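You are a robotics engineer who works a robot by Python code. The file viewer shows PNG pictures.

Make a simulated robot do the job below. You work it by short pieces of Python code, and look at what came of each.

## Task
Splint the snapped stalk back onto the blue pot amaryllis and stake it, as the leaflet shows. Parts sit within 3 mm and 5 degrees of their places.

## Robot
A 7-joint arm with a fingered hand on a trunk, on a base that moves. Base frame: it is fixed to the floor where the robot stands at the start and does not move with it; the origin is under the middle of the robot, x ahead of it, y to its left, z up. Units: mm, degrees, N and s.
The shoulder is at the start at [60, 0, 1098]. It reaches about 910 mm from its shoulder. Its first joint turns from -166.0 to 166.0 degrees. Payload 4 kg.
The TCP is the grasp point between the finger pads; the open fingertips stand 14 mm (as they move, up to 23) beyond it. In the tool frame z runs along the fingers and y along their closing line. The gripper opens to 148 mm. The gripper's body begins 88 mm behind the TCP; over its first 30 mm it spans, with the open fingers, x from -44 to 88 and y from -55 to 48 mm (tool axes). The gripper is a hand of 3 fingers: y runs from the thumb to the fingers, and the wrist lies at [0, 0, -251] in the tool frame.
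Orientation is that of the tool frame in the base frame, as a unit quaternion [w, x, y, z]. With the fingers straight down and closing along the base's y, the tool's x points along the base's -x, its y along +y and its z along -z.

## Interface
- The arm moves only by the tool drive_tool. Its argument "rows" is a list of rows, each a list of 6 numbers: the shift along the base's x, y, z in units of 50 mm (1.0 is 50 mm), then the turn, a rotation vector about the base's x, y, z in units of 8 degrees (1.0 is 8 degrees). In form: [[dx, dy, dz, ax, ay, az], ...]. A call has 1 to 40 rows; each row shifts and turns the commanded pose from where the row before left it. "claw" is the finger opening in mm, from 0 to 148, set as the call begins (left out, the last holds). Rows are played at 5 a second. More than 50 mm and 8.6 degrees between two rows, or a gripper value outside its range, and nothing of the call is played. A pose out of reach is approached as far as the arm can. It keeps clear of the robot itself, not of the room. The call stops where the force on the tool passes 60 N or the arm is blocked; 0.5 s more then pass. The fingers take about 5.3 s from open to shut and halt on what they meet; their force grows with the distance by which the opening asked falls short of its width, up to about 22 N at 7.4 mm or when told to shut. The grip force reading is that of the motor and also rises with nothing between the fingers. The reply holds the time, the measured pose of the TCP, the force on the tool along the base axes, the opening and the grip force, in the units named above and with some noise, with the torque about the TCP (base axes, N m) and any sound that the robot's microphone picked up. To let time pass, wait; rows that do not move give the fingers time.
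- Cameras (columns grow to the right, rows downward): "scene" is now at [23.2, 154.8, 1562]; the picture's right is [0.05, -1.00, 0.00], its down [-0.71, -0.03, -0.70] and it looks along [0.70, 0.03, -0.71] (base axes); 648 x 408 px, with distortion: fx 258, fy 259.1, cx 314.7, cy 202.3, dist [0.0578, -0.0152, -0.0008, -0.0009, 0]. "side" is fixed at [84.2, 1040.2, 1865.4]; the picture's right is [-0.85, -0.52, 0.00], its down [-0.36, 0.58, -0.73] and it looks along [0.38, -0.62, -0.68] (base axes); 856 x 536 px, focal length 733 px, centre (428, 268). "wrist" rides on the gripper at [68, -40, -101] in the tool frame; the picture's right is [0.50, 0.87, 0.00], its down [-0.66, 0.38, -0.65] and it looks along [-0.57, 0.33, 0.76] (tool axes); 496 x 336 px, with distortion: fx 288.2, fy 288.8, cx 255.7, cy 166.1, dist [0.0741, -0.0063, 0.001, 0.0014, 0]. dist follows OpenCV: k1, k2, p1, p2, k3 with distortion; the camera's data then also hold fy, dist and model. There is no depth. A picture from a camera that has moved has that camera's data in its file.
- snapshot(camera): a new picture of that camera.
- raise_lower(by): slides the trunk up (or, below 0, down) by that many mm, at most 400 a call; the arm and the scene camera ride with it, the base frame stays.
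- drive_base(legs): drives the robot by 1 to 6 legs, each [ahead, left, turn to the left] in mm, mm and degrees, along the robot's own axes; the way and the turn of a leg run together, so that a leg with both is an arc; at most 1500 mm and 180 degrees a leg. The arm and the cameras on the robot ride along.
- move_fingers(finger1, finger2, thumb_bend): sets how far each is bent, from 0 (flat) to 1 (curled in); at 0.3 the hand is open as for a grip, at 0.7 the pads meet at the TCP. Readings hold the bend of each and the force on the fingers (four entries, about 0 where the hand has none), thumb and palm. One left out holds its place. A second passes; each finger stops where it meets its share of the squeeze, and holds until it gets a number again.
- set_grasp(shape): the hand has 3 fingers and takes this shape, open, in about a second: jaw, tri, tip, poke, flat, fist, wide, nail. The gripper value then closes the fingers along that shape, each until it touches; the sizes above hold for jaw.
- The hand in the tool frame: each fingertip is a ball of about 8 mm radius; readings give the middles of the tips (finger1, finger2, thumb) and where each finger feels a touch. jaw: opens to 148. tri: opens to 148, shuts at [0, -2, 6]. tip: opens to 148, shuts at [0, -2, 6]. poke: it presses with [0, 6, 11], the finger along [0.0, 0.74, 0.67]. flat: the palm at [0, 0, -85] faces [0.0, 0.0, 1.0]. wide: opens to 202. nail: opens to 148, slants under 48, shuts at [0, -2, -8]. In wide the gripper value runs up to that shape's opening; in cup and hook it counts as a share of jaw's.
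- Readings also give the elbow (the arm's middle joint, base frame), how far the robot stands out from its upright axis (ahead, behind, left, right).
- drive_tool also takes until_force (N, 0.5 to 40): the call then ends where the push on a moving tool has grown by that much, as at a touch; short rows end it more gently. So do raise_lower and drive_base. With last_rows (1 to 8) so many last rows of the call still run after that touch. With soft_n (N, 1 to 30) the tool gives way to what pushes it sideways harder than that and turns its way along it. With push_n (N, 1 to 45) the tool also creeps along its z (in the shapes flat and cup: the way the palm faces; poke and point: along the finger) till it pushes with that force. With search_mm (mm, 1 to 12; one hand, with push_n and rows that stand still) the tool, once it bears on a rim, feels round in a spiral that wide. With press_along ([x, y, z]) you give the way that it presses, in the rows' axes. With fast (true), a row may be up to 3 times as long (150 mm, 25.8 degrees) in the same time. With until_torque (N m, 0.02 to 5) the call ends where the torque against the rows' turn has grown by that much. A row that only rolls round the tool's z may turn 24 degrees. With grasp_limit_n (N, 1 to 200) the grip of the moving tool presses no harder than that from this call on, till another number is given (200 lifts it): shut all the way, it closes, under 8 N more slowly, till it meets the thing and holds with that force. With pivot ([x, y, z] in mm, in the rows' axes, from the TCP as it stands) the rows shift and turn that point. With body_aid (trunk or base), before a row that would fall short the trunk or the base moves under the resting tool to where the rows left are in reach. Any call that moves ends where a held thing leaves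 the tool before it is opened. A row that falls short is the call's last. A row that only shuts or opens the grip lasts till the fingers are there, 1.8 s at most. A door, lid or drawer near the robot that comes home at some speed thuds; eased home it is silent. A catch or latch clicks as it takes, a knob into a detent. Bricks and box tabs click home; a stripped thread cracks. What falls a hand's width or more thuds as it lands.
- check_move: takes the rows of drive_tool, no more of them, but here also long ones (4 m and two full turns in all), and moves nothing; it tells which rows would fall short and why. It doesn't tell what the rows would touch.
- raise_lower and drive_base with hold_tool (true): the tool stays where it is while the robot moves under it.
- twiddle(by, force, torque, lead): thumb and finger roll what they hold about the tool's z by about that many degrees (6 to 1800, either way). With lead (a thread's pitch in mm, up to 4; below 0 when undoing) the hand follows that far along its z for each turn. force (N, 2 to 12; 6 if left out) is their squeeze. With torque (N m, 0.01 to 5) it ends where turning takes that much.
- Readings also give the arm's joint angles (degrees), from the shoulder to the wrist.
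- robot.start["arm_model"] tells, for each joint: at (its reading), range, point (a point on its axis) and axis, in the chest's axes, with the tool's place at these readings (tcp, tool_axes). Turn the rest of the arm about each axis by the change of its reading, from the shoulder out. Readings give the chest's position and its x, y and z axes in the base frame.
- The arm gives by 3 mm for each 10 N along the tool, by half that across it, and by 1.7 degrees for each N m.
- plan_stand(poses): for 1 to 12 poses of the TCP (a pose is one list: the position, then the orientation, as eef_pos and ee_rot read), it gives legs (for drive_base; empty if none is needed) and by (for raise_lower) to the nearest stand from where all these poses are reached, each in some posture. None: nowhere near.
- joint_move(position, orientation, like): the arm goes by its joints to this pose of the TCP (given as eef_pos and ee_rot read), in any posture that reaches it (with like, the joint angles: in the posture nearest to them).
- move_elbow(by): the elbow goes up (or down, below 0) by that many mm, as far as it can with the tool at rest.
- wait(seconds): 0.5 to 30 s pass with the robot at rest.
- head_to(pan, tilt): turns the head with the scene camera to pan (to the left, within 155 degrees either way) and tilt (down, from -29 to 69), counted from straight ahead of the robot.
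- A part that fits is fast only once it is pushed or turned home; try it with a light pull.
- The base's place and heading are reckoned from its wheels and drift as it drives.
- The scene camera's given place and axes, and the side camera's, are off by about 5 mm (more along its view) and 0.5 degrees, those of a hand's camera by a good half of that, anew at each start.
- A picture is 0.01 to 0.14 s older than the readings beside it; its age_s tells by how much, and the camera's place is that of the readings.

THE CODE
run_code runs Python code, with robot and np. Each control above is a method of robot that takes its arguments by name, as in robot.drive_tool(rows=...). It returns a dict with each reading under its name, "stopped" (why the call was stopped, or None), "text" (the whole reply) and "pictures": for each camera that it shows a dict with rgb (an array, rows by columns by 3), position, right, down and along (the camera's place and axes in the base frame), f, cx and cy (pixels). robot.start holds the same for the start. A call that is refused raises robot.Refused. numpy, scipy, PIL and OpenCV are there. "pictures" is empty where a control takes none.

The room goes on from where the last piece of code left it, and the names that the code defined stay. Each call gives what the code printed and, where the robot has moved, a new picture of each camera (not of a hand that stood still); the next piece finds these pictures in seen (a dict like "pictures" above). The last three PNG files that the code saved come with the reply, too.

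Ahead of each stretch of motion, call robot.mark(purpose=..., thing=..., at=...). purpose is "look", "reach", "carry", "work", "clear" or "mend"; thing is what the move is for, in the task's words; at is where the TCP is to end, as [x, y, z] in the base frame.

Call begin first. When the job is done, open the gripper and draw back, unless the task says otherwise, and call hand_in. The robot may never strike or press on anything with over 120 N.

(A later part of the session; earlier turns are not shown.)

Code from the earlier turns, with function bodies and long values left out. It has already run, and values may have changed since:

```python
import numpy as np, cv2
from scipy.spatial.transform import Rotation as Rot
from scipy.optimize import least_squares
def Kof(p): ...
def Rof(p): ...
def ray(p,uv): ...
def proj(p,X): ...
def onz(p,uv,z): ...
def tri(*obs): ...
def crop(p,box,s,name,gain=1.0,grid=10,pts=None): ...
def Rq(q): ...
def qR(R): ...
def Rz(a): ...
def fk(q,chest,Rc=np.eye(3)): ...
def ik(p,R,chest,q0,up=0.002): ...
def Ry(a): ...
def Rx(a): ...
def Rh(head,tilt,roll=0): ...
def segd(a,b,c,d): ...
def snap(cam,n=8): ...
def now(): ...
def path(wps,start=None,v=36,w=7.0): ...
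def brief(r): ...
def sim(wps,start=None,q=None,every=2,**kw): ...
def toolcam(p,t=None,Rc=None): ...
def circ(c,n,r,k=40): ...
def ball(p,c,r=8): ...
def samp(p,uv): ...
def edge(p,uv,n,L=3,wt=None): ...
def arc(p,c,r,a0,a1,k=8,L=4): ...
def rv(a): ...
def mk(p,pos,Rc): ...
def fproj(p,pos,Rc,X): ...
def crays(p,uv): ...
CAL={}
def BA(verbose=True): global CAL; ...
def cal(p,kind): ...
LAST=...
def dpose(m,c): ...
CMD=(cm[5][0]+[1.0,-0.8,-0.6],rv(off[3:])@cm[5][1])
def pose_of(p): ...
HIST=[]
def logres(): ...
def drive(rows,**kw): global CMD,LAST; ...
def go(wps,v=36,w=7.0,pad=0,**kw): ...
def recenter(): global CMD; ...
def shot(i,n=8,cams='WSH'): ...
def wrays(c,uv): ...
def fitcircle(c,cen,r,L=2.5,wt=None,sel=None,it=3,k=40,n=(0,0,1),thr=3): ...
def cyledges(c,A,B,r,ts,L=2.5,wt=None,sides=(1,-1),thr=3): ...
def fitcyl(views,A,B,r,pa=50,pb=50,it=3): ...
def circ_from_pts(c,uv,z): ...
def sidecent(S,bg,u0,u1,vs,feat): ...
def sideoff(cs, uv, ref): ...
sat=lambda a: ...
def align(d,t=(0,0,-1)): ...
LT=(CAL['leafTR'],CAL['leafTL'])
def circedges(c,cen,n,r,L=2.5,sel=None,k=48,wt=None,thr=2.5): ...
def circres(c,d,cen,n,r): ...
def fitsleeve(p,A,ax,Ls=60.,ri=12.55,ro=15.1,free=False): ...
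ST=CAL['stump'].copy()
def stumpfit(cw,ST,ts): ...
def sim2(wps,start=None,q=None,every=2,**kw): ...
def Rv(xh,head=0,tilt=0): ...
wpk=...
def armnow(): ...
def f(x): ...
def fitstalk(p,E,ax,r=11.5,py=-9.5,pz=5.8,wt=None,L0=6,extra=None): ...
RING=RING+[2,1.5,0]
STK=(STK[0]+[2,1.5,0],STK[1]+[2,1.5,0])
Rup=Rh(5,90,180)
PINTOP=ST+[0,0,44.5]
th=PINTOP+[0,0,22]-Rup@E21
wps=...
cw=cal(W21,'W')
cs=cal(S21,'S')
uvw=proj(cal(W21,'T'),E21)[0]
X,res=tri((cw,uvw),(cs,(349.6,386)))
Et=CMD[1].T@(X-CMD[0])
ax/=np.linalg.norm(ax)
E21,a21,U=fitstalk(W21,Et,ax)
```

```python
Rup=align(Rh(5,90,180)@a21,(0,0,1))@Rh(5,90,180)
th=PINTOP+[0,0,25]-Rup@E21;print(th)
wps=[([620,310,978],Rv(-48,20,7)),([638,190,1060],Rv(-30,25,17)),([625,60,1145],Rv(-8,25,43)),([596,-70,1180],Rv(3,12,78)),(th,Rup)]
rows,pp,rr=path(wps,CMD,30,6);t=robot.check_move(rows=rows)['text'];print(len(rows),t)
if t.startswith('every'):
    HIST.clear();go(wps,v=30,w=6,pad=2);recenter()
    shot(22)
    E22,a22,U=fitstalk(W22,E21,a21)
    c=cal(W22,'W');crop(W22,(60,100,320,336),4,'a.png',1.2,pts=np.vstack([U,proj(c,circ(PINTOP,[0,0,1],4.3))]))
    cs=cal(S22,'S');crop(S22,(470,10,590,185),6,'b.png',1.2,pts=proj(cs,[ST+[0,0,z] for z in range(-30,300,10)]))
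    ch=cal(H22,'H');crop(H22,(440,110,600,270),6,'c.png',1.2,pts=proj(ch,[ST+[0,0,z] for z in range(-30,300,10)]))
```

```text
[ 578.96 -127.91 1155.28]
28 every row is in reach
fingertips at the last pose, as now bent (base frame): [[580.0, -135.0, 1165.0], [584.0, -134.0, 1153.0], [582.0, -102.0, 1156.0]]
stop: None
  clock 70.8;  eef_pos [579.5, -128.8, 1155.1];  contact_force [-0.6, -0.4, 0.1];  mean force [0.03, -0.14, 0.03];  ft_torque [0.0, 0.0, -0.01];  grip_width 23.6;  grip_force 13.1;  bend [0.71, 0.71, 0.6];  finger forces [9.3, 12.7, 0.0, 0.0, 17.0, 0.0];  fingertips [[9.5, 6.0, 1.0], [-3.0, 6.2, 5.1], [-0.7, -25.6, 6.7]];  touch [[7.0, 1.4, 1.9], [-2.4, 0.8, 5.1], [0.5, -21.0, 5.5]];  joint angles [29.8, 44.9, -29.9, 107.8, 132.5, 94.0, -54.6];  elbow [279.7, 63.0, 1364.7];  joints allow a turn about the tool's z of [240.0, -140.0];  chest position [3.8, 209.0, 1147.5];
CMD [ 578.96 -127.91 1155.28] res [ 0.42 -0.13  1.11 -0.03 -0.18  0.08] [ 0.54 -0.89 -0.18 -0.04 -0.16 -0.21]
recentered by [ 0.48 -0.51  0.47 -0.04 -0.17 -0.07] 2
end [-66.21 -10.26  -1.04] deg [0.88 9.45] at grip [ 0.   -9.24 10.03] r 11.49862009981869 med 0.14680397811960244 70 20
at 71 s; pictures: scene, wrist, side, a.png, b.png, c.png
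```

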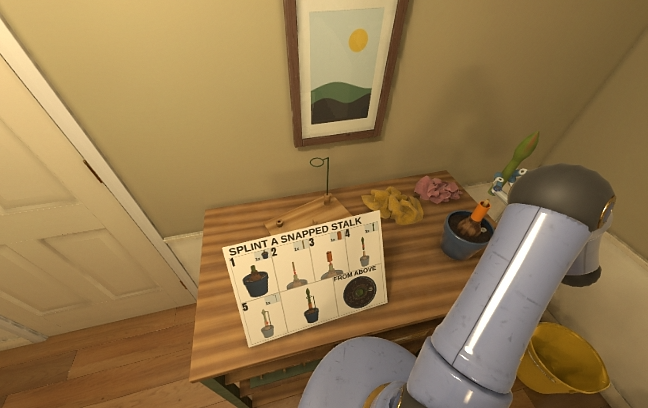

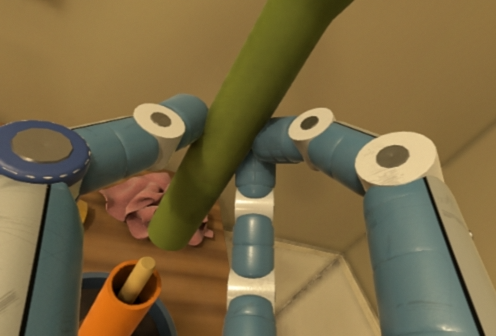

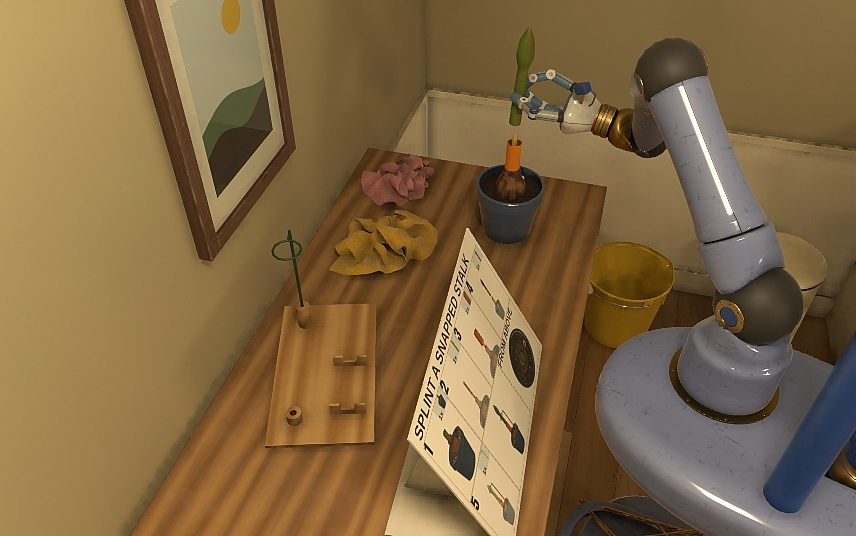

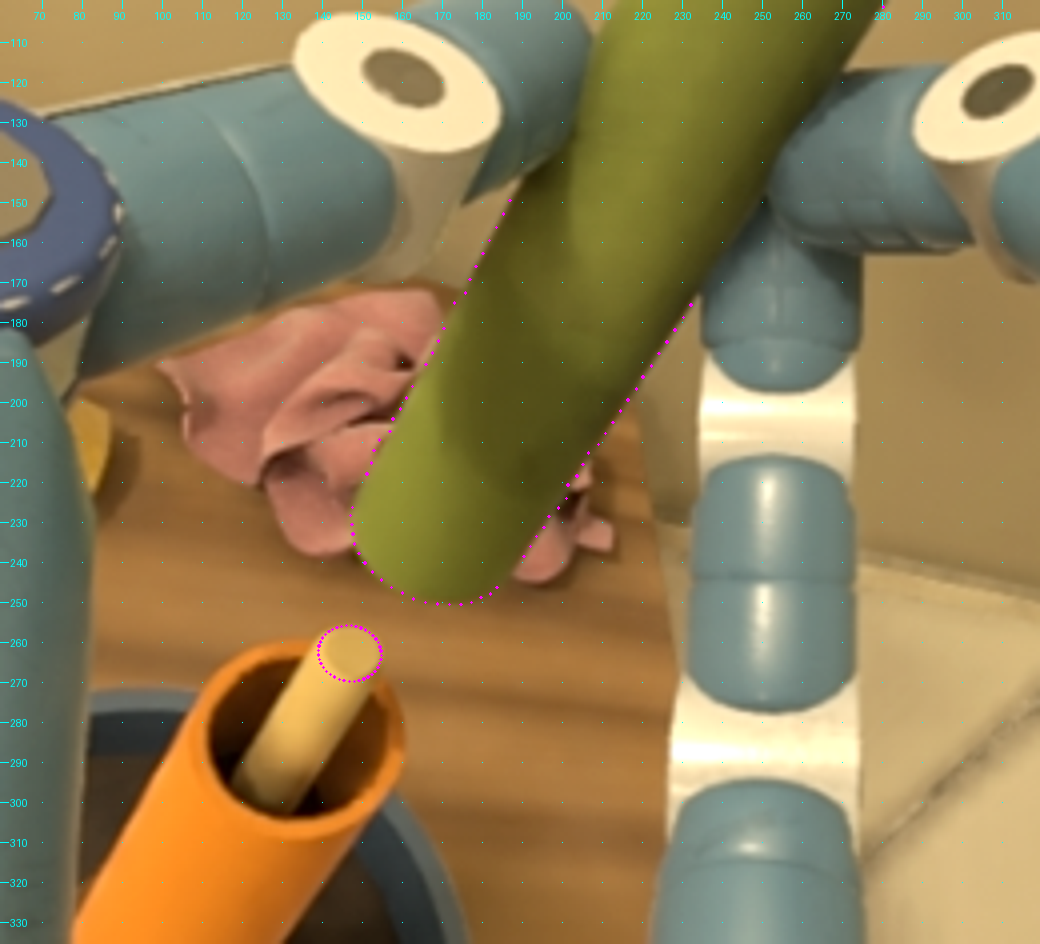

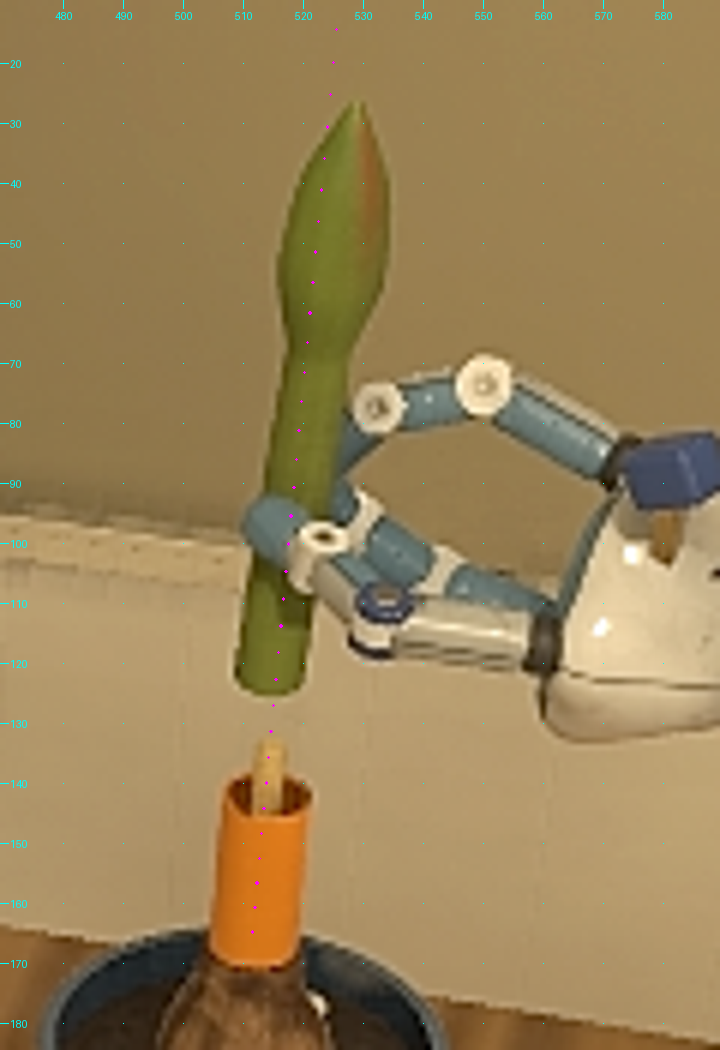

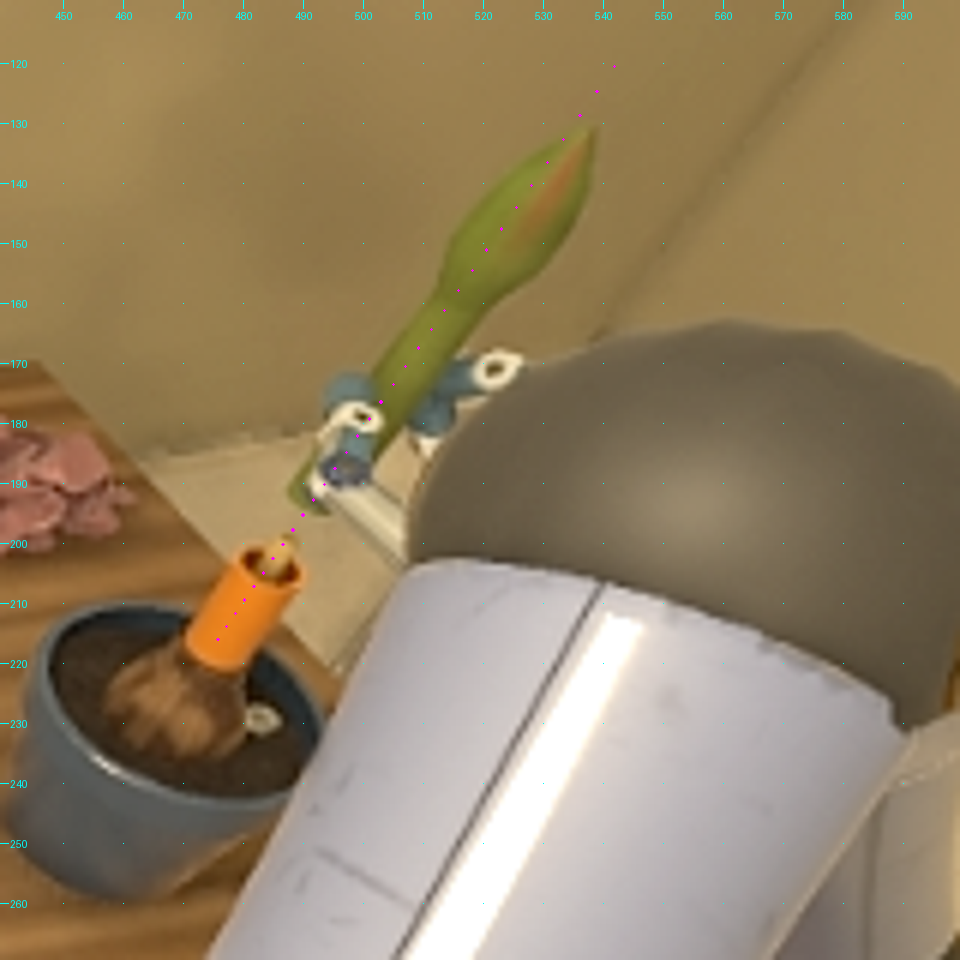

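```python
def joint_stalk(W,S,E,ax,tips=(),sts=np.r_[4:36:1.5,85:112:1.5]):
    cw=cal(W,'W');cs=cal(S,'S');p,R=W['pose'];E=p+R@E;ax=R@ax;rw=rs=11.5
    for L in [5,3,2,1.5]:
        w=(1,-1.3,0) if L>2 else None
        u=cyledges(cw,E,E+ax,rw,np.r_[3:48:2.,88:114:2.],L,wt=w,thr=.7);ue=circedges(cw,E,ax,rw,L,lambda u,m:m@[-.55,.83]>.3,wt=w,thr=.7)
        us=cyledges(cs,E,E+ax,rs,sts,min(L,2.5),wt=(1,.5,1),thr=2)
        d=wrays(cw,u);de=wrays(cw,ue);ds=wrays(cs,us)
        def f(x):
            a=x[:3];n=np.r_[x[3:5],1];n/=np.linalg.norm(n)
            def sil(c,d,r): m=np.cross(d,n);m/=np.linalg.norm(m,axis=1)[:,None];return np.abs(m@(a-c['position']))-r
            return np.concatenate([sil(cw,d,x[5]),circres(cw,de,a,n,x[5]),.5*sil(cs,ds,x[6])]+[.5*(proj(c,a+204.6*n)[0]-uv) for c,uv in tips])
        s=least_squares(f,np.r_[E,ax[:2]/ax[2],rw,rs],loss='soft_l1',f_scale=.2);E=s.x[:3];ax=np.r_[s.x[3:5],1];ax/=np.linalg.norm(ax);rw,rs=s.x[5:]
    Et=R.T@(E-p);at=R.T@ax
    print('end',E,'lean',np.degrees(ax[:2]),'r',s.x[5:],'tool',Et,np.degrees(at[1:]),'grip',Et-at*Et[0]/at[0],'tipres',s.fun[-4:]*2,'med',np.median(np.abs(s.fun)))
    return Et,at,np.vstack([u,ue]),us
cs=cal(S22,'S');ch=cal(H22,'H');cw=cal(W22,'W')
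E22,a22,U,US=joint_stalk(W22,S22,[-68,-10,.5],[1,.02,.07],[(cs,(529.3,25.7)),(ch,(538.4,130))])
pt=fitcircle(cw,PINTOP,4.2,L=2,sel=lambda u:u[1]<263);sl=fitcircle(cw,ST+[0,0,24.3],12.5,L=3,sel=lambda u:np.linalg.norm(u-[145,268])>14);print('pin top',pt[:3],'sleeve top',sl[:3])
pA,pB,prs,puv=fitcyl([dict(c=cw,ts=np.arange(3,30,1.5),L=2)],pt[0],ST,5,pa=.3,pb=.3);print(pA,pB,prs)
crop(W22,(90,200,220,320),8,'a.png',1.2,pts=np.vstack([U,pt[3],sl[3],puv[0]]))
p,R=CMD;crop(S22,(490,20,550,150),8,'b.png',1.2,pts=np.vstack([US,proj(cs,circ(p+R@E22,R@a22,11.5,16))]))
```

```text
end [ 587.66 -119.57 1088.73] lean [-4.84  1.82] r [11.4  11.64] tool [-67.37  -9.89   0.43] [-0.71  2.58] grip [  0.   -10.73   3.47] tipres [ 1.18  0.75 -0.28  0.76] med 0.11372786426682246
pin top (array([ 583.18, -117.9 , 1063.99]), np.float64(4.938124069972418), array([146.61, 263.92])) sleeve top (array([ 584.09, -118.24, 1043.79]), np.float64(12.59798082415379), array([135.02, 282.85]))
[ 583.21 -117.91 1063.99] [ 583.87 -118.19 1019.48] [5.14]
at 71 s; pictures: a.png, b.png
```

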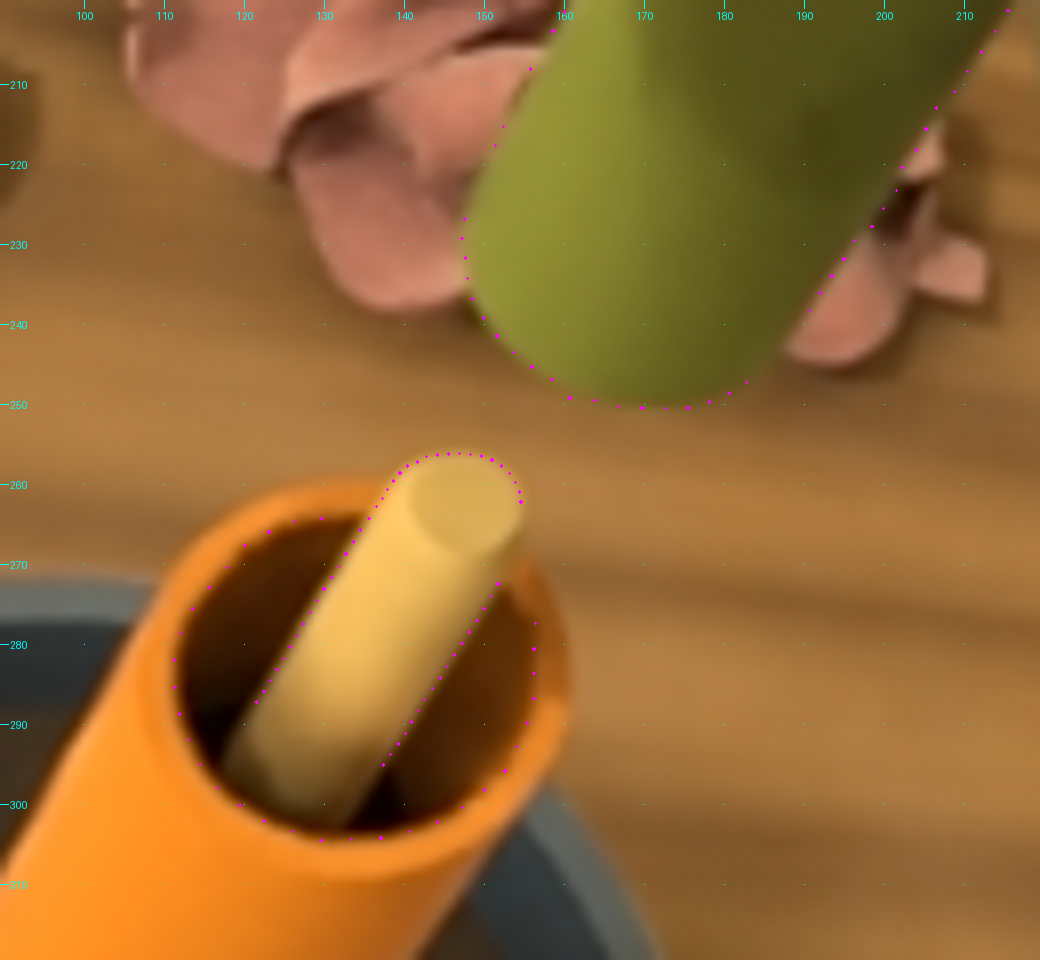

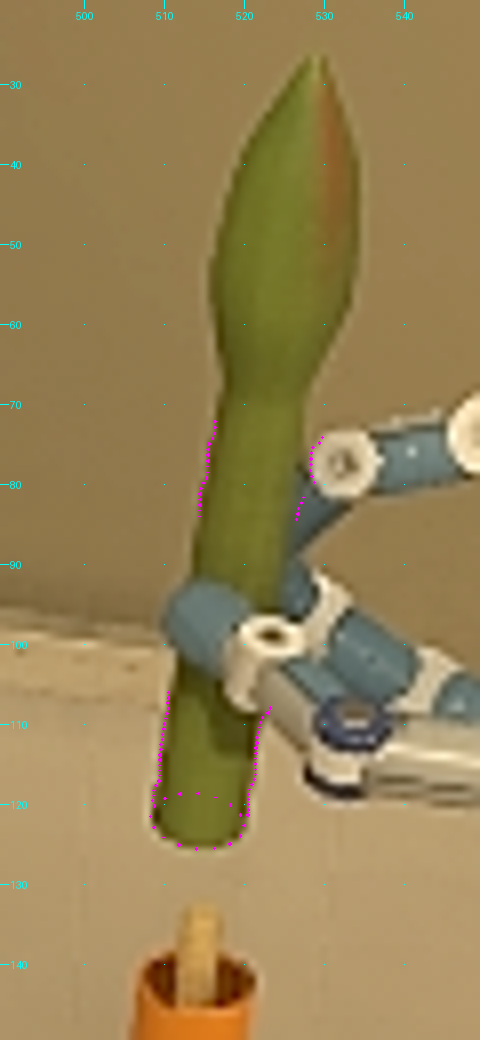

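```python
E22,a22,U,US=joint_stalk(W22,S22,E22,a22,[(cs,(529.3,25.7))]*4+[(ch,(538.4,130))]*2+[(cs,(529.3,25.7)),(ch,(538.4,130))],sts=np.r_[4:30:1.5])
PT2=onz(cw,(148.5,261.9),PINTOP[2]);print(PT2)
Rn=align(CMD[1]@a22,(0,0,1))@CMD[1];t=PT2+[0,0,5]-Rn@E22;print(t-CMD[0],np.degrees(Rot.from_matrix(Rn@CMD[1].T).as_rotvec()))
go([(t,Rn)],v=12,w=3,pad=2)
shot(23)
cw=cal(W23,'W');cs=cal(S23,'S');ch=cal(H23,'H')
E23,a23,U,US=joint_stalk(W23,S23,E22,a22,[(c,proj(c,CMD[0]+CMD[1]@(E22+204.6*a22))[0]) for c in (cs,cs,cs,ch)],sts=np.r_[4:30:1.5])
sl=fitcircle(cw,sl[0],12.5,L=3,sel=lambda u:np.linalg.norm(u-[169,232])>27);print(sl[:3])
crop(W23,(100,190,230,310),8,'a.png',1.2,pts=np.vstack([U,sl[3],proj(cw,circ(PT2,[0,0,1],5)),proj(cw,circ(ST+[0,0,24],[0,0,1],5))]))
crop(S23,(490,20,550,180),7,'b.png',1.2,pts=proj(cs,[ST+[0,0,z] for z in range(-30,300,10)]))
crop(H23,(440,110,560,250),7,'c.png',1.2,pts=proj(ch,[ST+[0,0,z] for z in range(-30,300,10)]))
```

```text
end [ 587.5  -119.36 1088.73] lean [-3.88  1.15] r [11.4  11.48] tool [-67.34 -10.11   0.29] [0.03 3.49] grip [  0.   -10.07   4.39] tipres [ 0.04 -0.32  0.02 -0.14] med 0.11444815991439405
[ 584.76 -118.43 1063.99]
[  1.8   -0.42 -19.55] [ 1.16  3.88 -0.  ]
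stop: None
  clock 72.0;  eef_pos [579.9, -128.4, 1134.8];  contact_force [0.5, 0.4, 0.2];  mean force [-0.25, -0.03, -0.4];  ft_torque [0.0, 0.0, 0.01];  grip_width 23.6;  grip_force 13.1;  bend [0.71, 0.71, 0.6];  finger forces [9.3, 12.7, 0.0, 0.0, 17.1, 0.1];  fingertips [[9.5, 6.0, 1.0], [-3.0, 6.2, 5.1], [-0.7, -25.6, 6.7]];  touch [[7.2, 0.7, 2.3], [-2.0, 1.0, 5.1], [-1.1, -20.8, 6.2]];  joint angles [29.3, 45.3, -30.5, 107.9, 130.6, 91.2, -52.9];  elbow [282.8, 63.3, 1364.6];  joints allow a turn about the tool's z of [240.0, -150.0];  chest position [3.8, 208.9, 1147.5];
CMD [ 581.25 -128.84 1136.19] res [-0.62  0.17 -1.52  0.19  0.33  0.04] [-1.35  0.44 -1.39  0.2   0.25 -0.18]
end [ 583.7  -118.34 1070.19] lean [0.28 0.09] r [11.29 11.43] tool [-66.07 -10.29  -0.68] [-0.03  3.77] grip [  0.   -10.33   3.68] tipres [-0.01 -0.55  0.15 -0.45] med 0.11190993039975483
(array([ 585.26, -118.53, 1043.79]), np.float64(12.546580805822625), array([153.71, 256.07]))
at 72 s; pictures: scene, wrist, side, a.png, b.png, c.png
```

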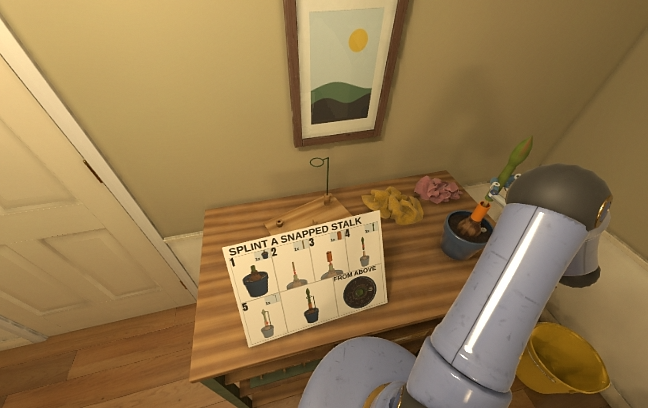

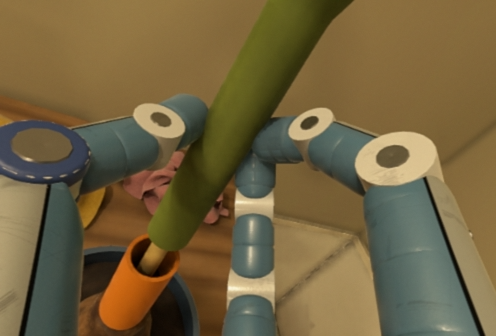

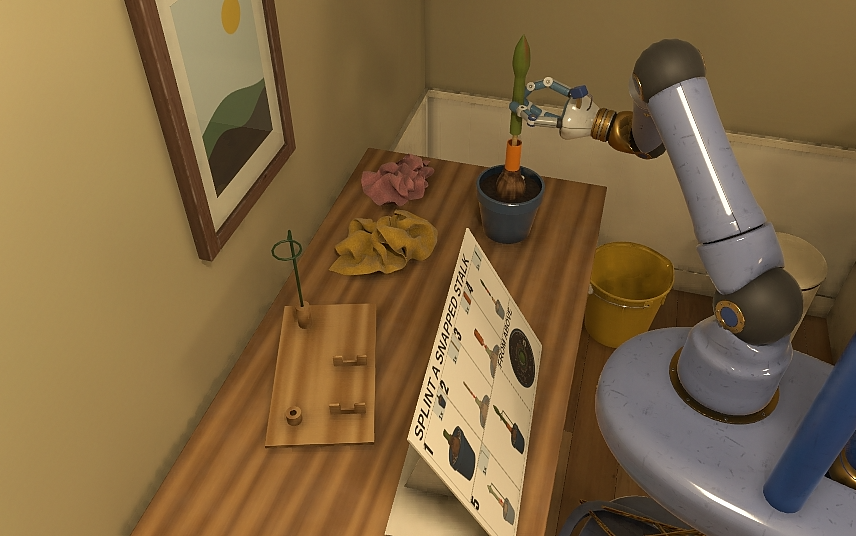

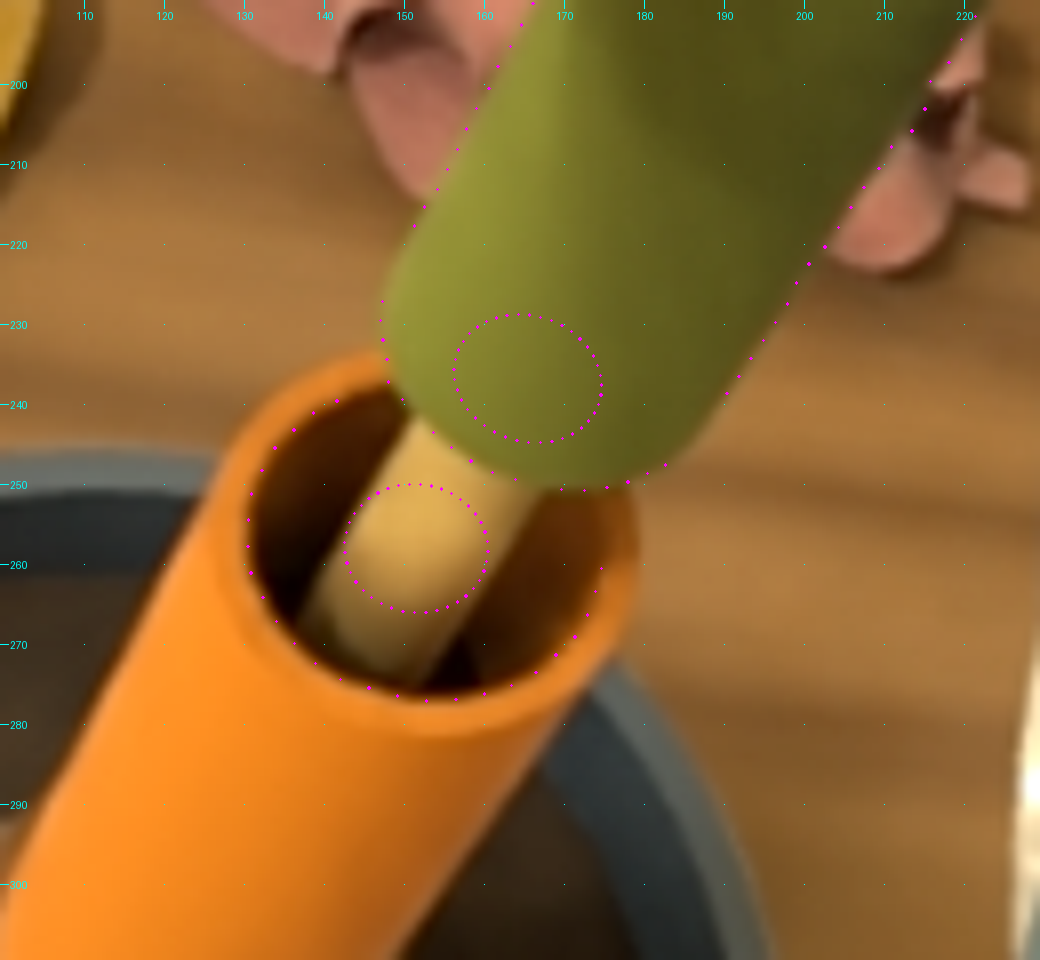

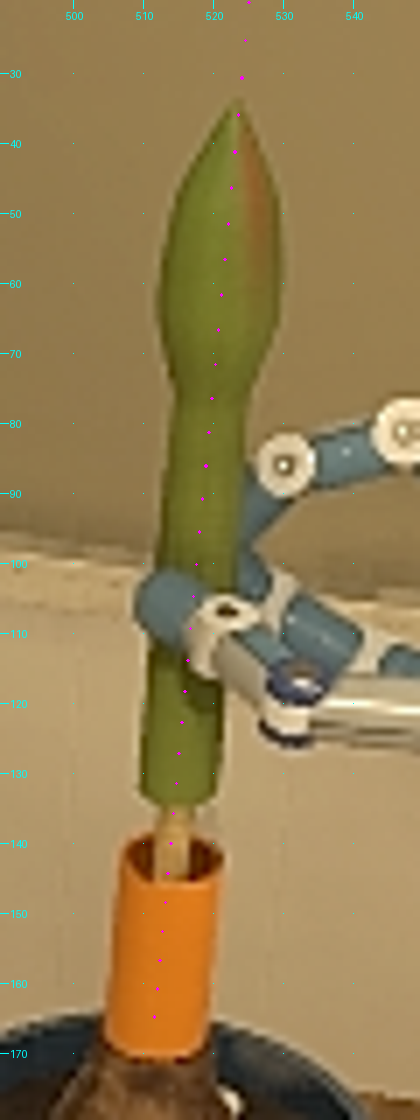

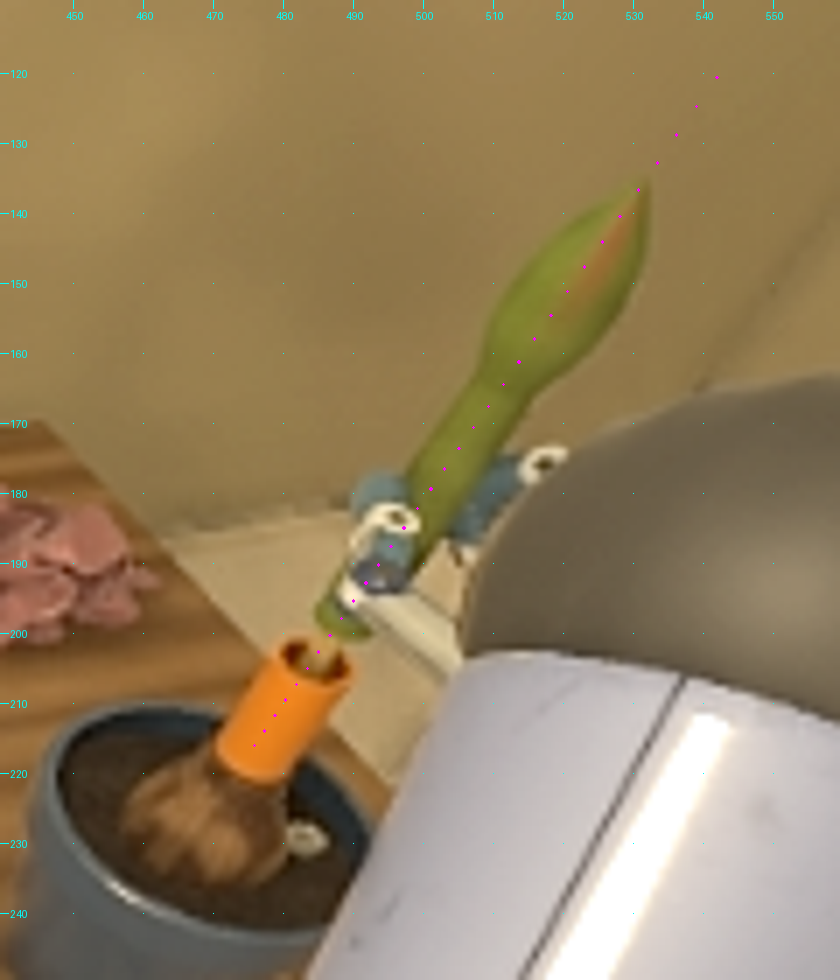

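```python
robot.mark(purpose='work',thing='snapped stalk onto the pin and into the sleeve',at=(CMD[0]+[.4,0,-50]).tolist())
z0=CMD[0]+[-1,0,-1.2]
rows=[[0.4/50,-0.1/50,-1.5/50,0,0,0]]+[[0,0,-2/50,0,0,0]]*4+[[0,0,-3/50,0,0,0]]*17
drive(rows,until_force=3.5)
print(CMD[0]-z0)
shot(24,cams='WS')
crop(W24,(90,150,260,320),6,'a.png',1.2)
crop(S24,(490,20,550,180),7,'b.png',1.2,pts=proj(cs,[ST+[0,0,z] for z in range(-30,300,10)]))
```

```text
stop: stopped in row 20: the force on the tool changed by as much as was asked; the commanded pose now lies on the row's line, as far along as the tool got
  clock 76.5;  eef_pos [580.4, -128.6, 1087.1];  contact_force [-0.6, -0.4, 1.6];  ft_torque [0.01, -0.03, 0.02];  grip_width 23.2;  grip_force 13.1;  bend [0.7, 0.71, 0.6];  finger forces [9.3, 12.7, 0.0, 0.1, 17.3, 0.1];  fingertips [[9.0, 5.8, 1.3], [-3.0, 6.2, 5.1], [-0.7, -25.6, 6.7]];  touch [[7.5, 0.8, 1.7], [-0.7, 0.4, 4.4], [-0.2, -22.2, 6.1]];  joint angles [31.2, 51.9, -27.8, 106.4, 132.8, 94.0, -57.0];  elbow [297.8, 45.7, 1329.5];  joints allow a turn about the tool's z of [240.0, -140.0];  chest position [3.6, 209.0, 1147.5];  stopped in row 20 the force on the tool changed by as much as was asked; the commanded pose now lies on the row's line, as far along as the tool got;
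planned [ 581.65 -128.94 1075.69]
CMD [ 580.49 -128.79 1086.86] res [ 0.09 -0.19 -0.24  0.08 -0.07 -0.04] [-0.09  0.19  0.24 -0.08  0.07  0.04]
[  0.24   0.06 -48.13]
at 77 s; pictures: scene, wrist, side, a.png, b.png
```

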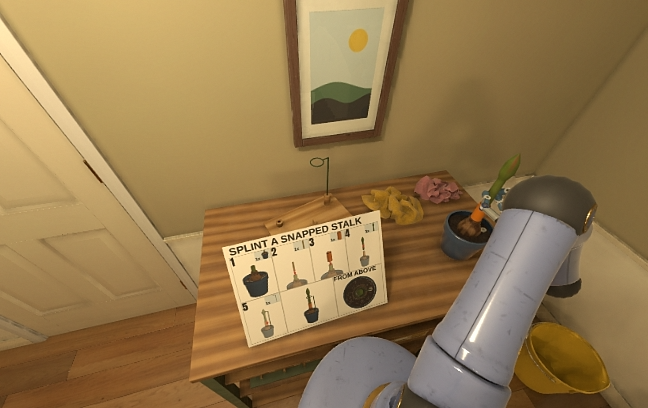

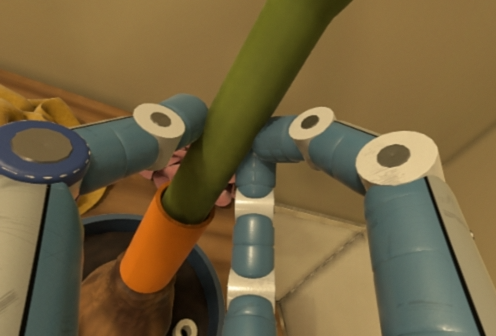

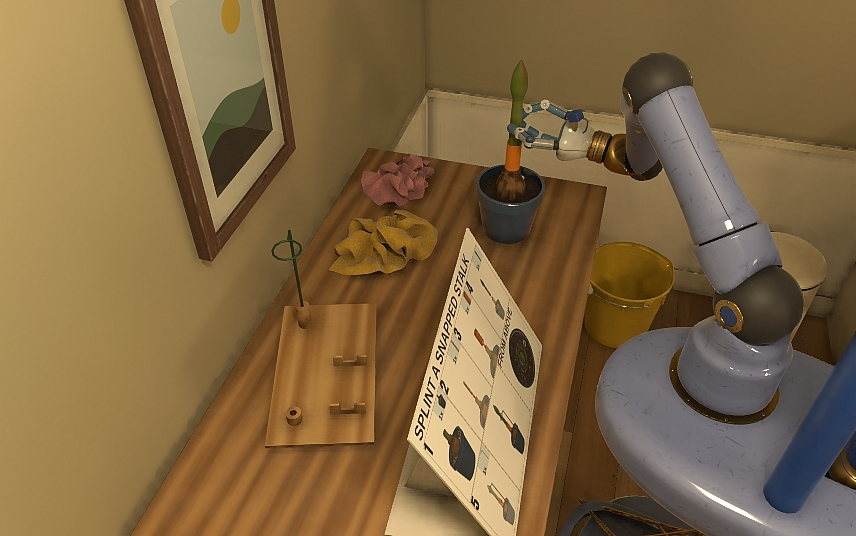

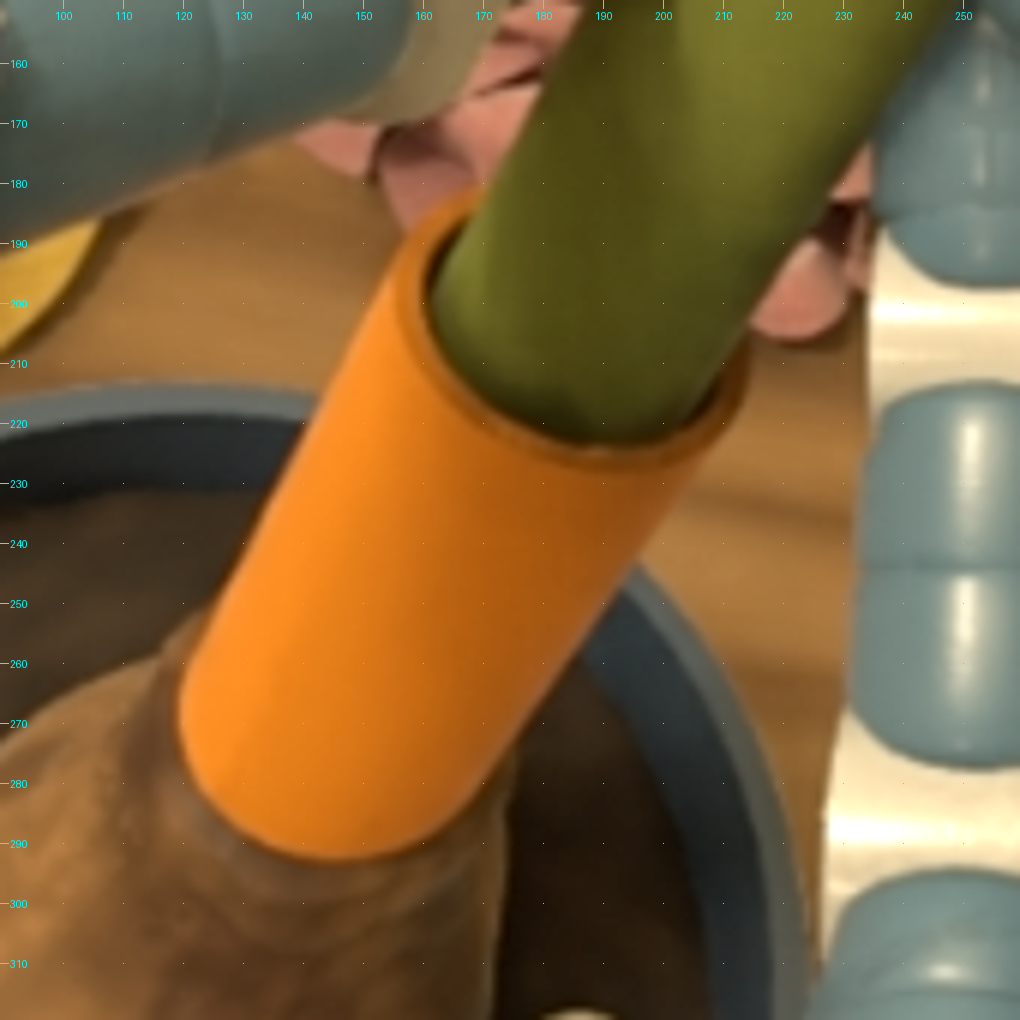

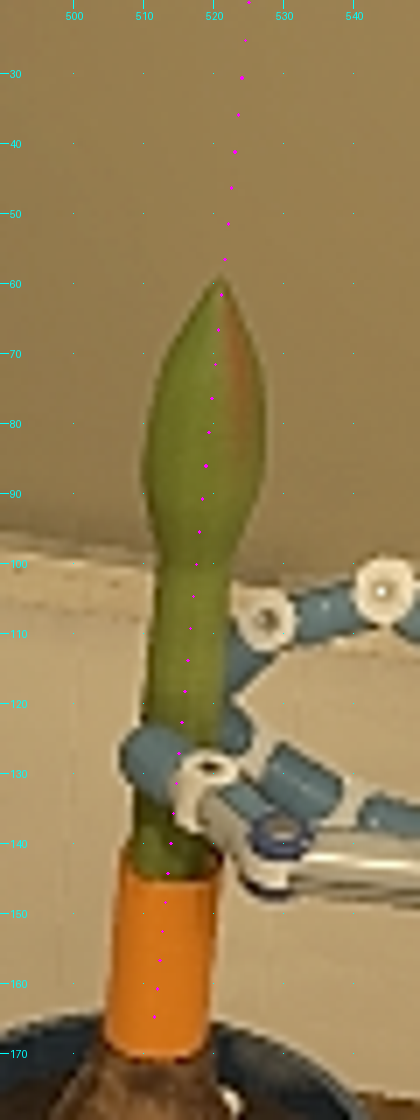

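```python
def jac(q,ch):
    p,R,pts=fk(q,ch);J=np.zeros((6,7))
    for i in range(7):
        dq=q.copy();dq[i]+=1e-2;p2,R2,_=fk(dq,ch);J[:,i]=np.r_[p2-p,np.degrees(Rot.from_matrix(R2@R.T).as_rotvec())*4]/1e-2
    return p,R,J
def follow(q,pp,rr,ch,sub=4):
    q=np.array(q,float);out=[]
    for p1,R1 in zip(pp,rr):
        for k in range(sub+1):
            p,R,J=jac(q,ch);e=np.r_[p1-p,np.degrees(Rot.from_matrix(R1@R.T).as_rotvec())*4]/max(1,sub-k);q=q+np.linalg.pinv(J,1e-4)@e
        out.append(q.copy())
    return out
ch_=np.array(LAST['chest position'])
rows,pp,rr=path(wps,W21['pose'],30,6);print(follow([-48.3,63.6,-51.5,76,53.4,62.3,136],pp,rr,ch_)[-1],[29.8,44.9,-29.9,107.8,132.5,94,-54.6])
rows,pp,rr=path(wpk,W17['pose'],36,8);print(follow([19.8,46.5,-22.2,65.8,17.8,62.9,-99.8],pp,rr,ch_)[-1],[-49.1,61.6,-50.5,80.1,54.9,57.7,133.0])
H24=snap('scene')
crop(S24,(260,222,330,335),9,'a.png',1.4)
crop(H24,(300,150,345,210),16,'b.png',1.2)
```

```text
[ 29.89  44.8  -30.   107.72 132.32  93.89 -54.31] [29.8, 44.9, -29.9, 107.8, 132.5, 94, -54.6]
[-49.27  61.95 -51.43  80.34  56.12  58.22 132.61] [-49.1, 61.6, -50.5, 80.1, 54.9, 57.7, 133.0]
at 77 s; pictures: a.png, b.png
```

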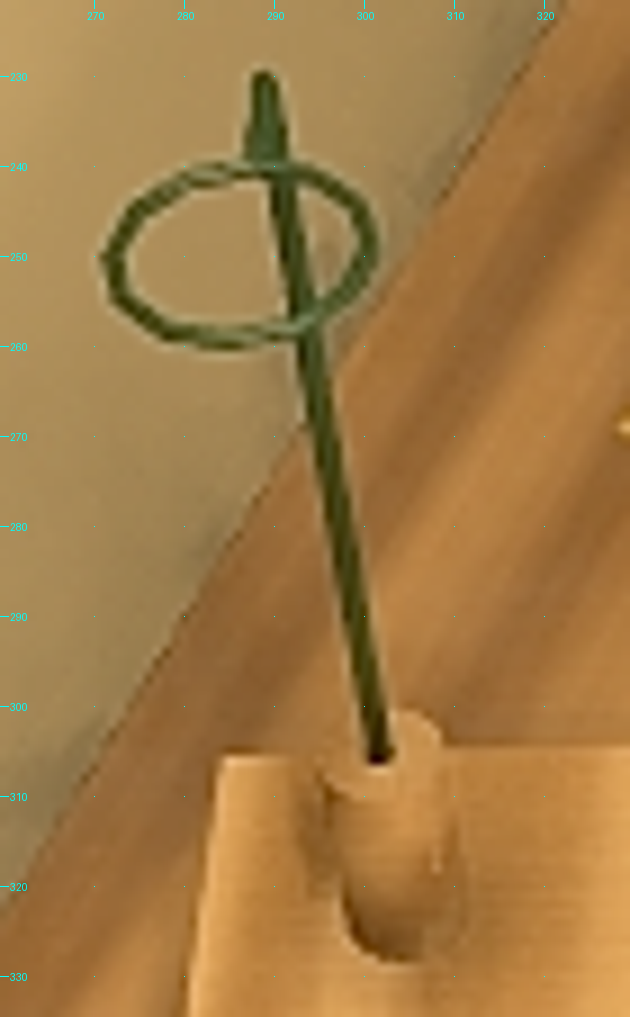

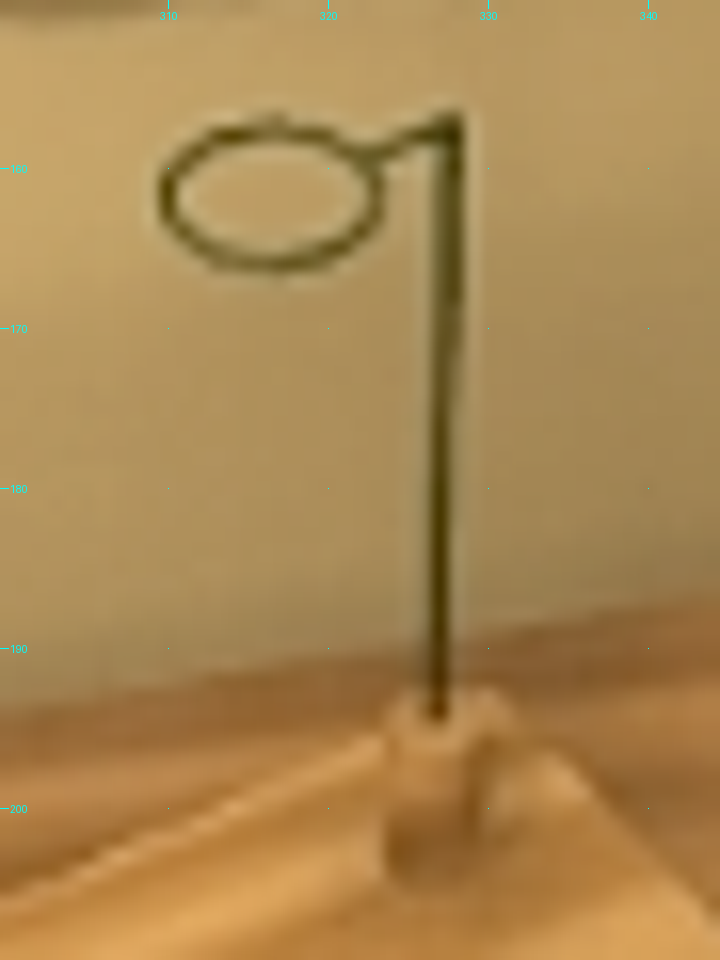

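```python
cs=cal(S24,'S');ch=cal(H24,'H')
KT=tri((cs,(288.6,230.6)),(ch,(327.8,157.3)));KH=tri((cs,(301.5,305.6)),(ch,(326.8,194.8)));KR=tri((cs,(286.3,249.9)),(ch,(316.5,161.9)));print(KT,KH,KR)
KT,KH,KR=KT[0],KH[0],KR[0];RING=KR;STK=(KH-[0,0,50],KT);print('ring heading',np.degrees(np.arctan2(*(KR-KT)[[1,0]])),np.linalg.norm(KR-KT))
SOC=CAL['socket'].copy();print('pot heading',np.degrees(np.arctan2(*(ST-SOC)[[1,0]])),np.linalg.norm((ST-SOC)[:2]))
a=np.linspace(0,1,40)[:,None];bk=(np.array([551,220,820]),np.array([413,616,820]));fr=(CAL['leafBR'],CAL['leafBR']+LT[1]-LT[0])
LF=np.vstack([(LT[0]*(1-b)+k[0]*b)*(1-a)+(LT[1]*(1-b)+k[1]*b)*a for b in np.linspace(0,1,20) for k in (bk,fr)])
PL=np.vstack([circ(ST+[0,0,z],[0,0,1],16 if z<190 else 6,12) for z in range(-40,210,10)]+[circ(np.r_[ST[:2],940],[0,0,1],70,30)])
def handballs(r=20):
    er=np.array([.866,-.5,0]);et=np.array([.5,.866,0])
    HP=[(er*r_+et*t+[0,0,z],10) for r_,z in [(85,-100),(104,-112),(100,-128)] for t in(-12,12)]+[([0,0,-105],48),([0,0,-140],35),([0,0,-180],33),([0,0,-220],33),([0,0,-251],40)]
    for az in (30,150,270):
        e=np.array([np.cos(np.radians(az)),np.sin(np.radians(az)),0]);HP+=[(e*r+[0,0,6],9),(e*(r+15)+[0,0,-7],12),(e*(r*.6+38)+[0,0,-35],13),(e*42+[0,0,-65],11)]
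    return np.array([h[0] for h in HP],float),np.array([h[1] for h in HP])
def sim3(wps,start,q,ch,every=3,r=20,**kw):
    rows,pp,rr=path(wps,start,**kw);qs=follow(q,pp,rr,ch,2);HC,HR=handballs(r)
    for i,(p,R,q) in enumerate(zip(pp,rr,qs)):
        if i%every and i!=len(pp)-1: continue
        a,_,pts=fk(q,ch);s=np.linspace(0,1,20)[:,None];F=np.vstack([pts[3]+(pts[5]-pts[3])*s,pts[1]+(pts[3]-pts[1])*s]);FR=np.r_[np.linspace(48,35,20),np.full(20,50)]
        X=p+HC@R.T;d=lambda X,rad,O:round((np.linalg.norm(X[:,None]-O[None],axis=2)-rad[:,None]).min())
        print(i,p.round(0),q.round(0),round(np.linalg.norm(a-p),1),'elb',pts[3].round(0),'arm-leaf',d(F,FR,LF),'arm-plant',d(F,FR,PL),'hand-leaf',d(X,HR,LF),'hand-plant',d(X,HR,PL))
    return q,(pp[-1],rr[-1])
q0=np.array(LAST['joint angles'])
for nm,sh,pitch in [('stay',np.zeros(3),0),('stay',np.zeros(3),15)]:
    Rg=Rh(65,90-pitch,180);GG=KT-[0,0,55];tg=GG-Rg@[0,-3.6,6]
    print(nm,pitch)
    wpx=[(CMD[0]+[-55,0,5],None),([530,-45,1105],Rh(14,88,180)),([630,90,1090],Rh(42,90-pitch*.7,180)),(tg-Rg[:,2]*70,Rg),(tg,Rg)]
    sim3(wpx,CMD,q0,ch_+sh)
```

```text
(array([ 779.26,  346.45, 1062.42]), [array([0.1, 0.2]), array([ 0. , -0.1])]) (array([781.54, 344.02, 875.87]), [array([0.1, 0.3]), array([ 0. , -0.1])]) (array([ 752.31,  385.82, 1061.43]), [array([0., 0.]), array([ 0., -0.])])
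ring heading 124.40085182336932 47.72014022825591
pot heading 87.93173246129456 47.142015286977504
stay 0
0 [ 580. -129. 1087.] [ 31.  52. -28. 106. 133.  94. -57.] 0.0 elb [ 298.   46. 1330.] arm-leaf 299 arm-plant 193 hand-leaf 275 hand-plant -4
3 [ 526. -116. 1096.] [ 33.  48. -32. 115. 126. 100. -59.] 0.0 elb [ 281.   47. 1350.] arm-leaf 324 arm-plant 244 hand-leaf 260 hand-plant 26
6 [ 540.  -15. 1104.] [ 24.  42. -33. 121. 117.  98. -61.] 0.0 elb [ 280.   90. 1379.] arm-leaf 303 arm-plant 231 hand-leaf 174 hand-plant 67
9 [ 607.   62. 1095.] [ 20.  49. -27. 106. 112.  99. -56.] 0.0 elb [ 316.  101. 1346.] arm-leaf 243 arm-plant 129 hand-leaf 117 hand-plant 69
12 [ 666.  142. 1069.] [ 15.  58. -22.  89. 111.  98. -52.] 0.0 elb [ 352.  116. 1299.] arm-leaf 174 arm-plant 50 hand-leaf 95 hand-plant 45
15 [ 718.  219. 1023.] [ 11.  71. -18.  67. 109.  95. -45.] 0.0 elb [ 384.  132. 1226.] arm-leaf 104 arm-plant 60 hand-leaf 104 hand-plant 55
18 [ 766.  308. 1007.] [  6.  79. -15.  52. 112.  87. -38.] 0.0 elb [ 398.  167. 1180.] arm-leaf 36 arm-plant 123 hand-leaf 134 hand-plant 118
20 [ 780.  339. 1007.] [  3.  80. -14.  47. 113.  83. -36.] 0.0 elb [ 400.  181. 1169.] arm-leaf 14 arm-plant 155 hand-leaf 138 hand-plant 149
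stay 15
0 [ 580. -129. 1087.] [ 31.  52. -28. 106. 133.  94. -57.] 0.0 elb [ 298.   46. 1330.] arm-leaf 299 arm-plant 193 hand-leaf 275 hand-plant -4
3 [ 526. -117. 1096.] [ 33.  48. -32. 115. 127. 100. -59.] 0.0 elb [ 281.   46. 1350.] arm-leaf 324 arm-plant 244 hand-leaf 261 hand-plant 26
6 [ 539.  -17. 1104.] [ 24.  41. -34. 121. 116.  97. -61.] 0.0 elb [ 278.   93. 1382.] arm-leaf 305 arm-plant 232 hand-leaf 175 hand-plant 66
9 [ 605.   61. 1095.] [ 17.  44. -31. 107. 108.  93. -53.] 0.0 elb [ 305.  116. 1366.] arm-leaf 253 arm-plant 129 hand-leaf 119 hand-plant 69
12 [ 666.  141. 1077.] [ 11.  51. -28.  91. 103.  89. -45.] 0.0 elb [ 337.  140. 1335.] arm-leaf 191 arm-plant 52 hand-leaf 96 hand-plant 47
15 [ 720.  223. 1047.] [  7.  61. -24.  71. 101.  87. -38.] 0.0 elb [ 372.  158. 1279.] arm-leaf 124 arm-plant 78 hand-leaf 125 hand-plant 73
18 [ 767.  309. 1018.] [  1.  70. -22.  56. 103.  80. -32.] 0.0 elb [ 391.  188. 1230.] arm-leaf 57 arm-plant 171 hand-leaf 150 hand-plant 167
20 [ 780.  340. 1009.] [ -1.  73. -21.  52. 104.  77. -30.] 0.0 elb [ 395.  200. 1215.] arm-leaf 36 arm-plant 194 hand-leaf 144 hand-plant 189
at 77 s; pictures: none, as the robot has not moved
```

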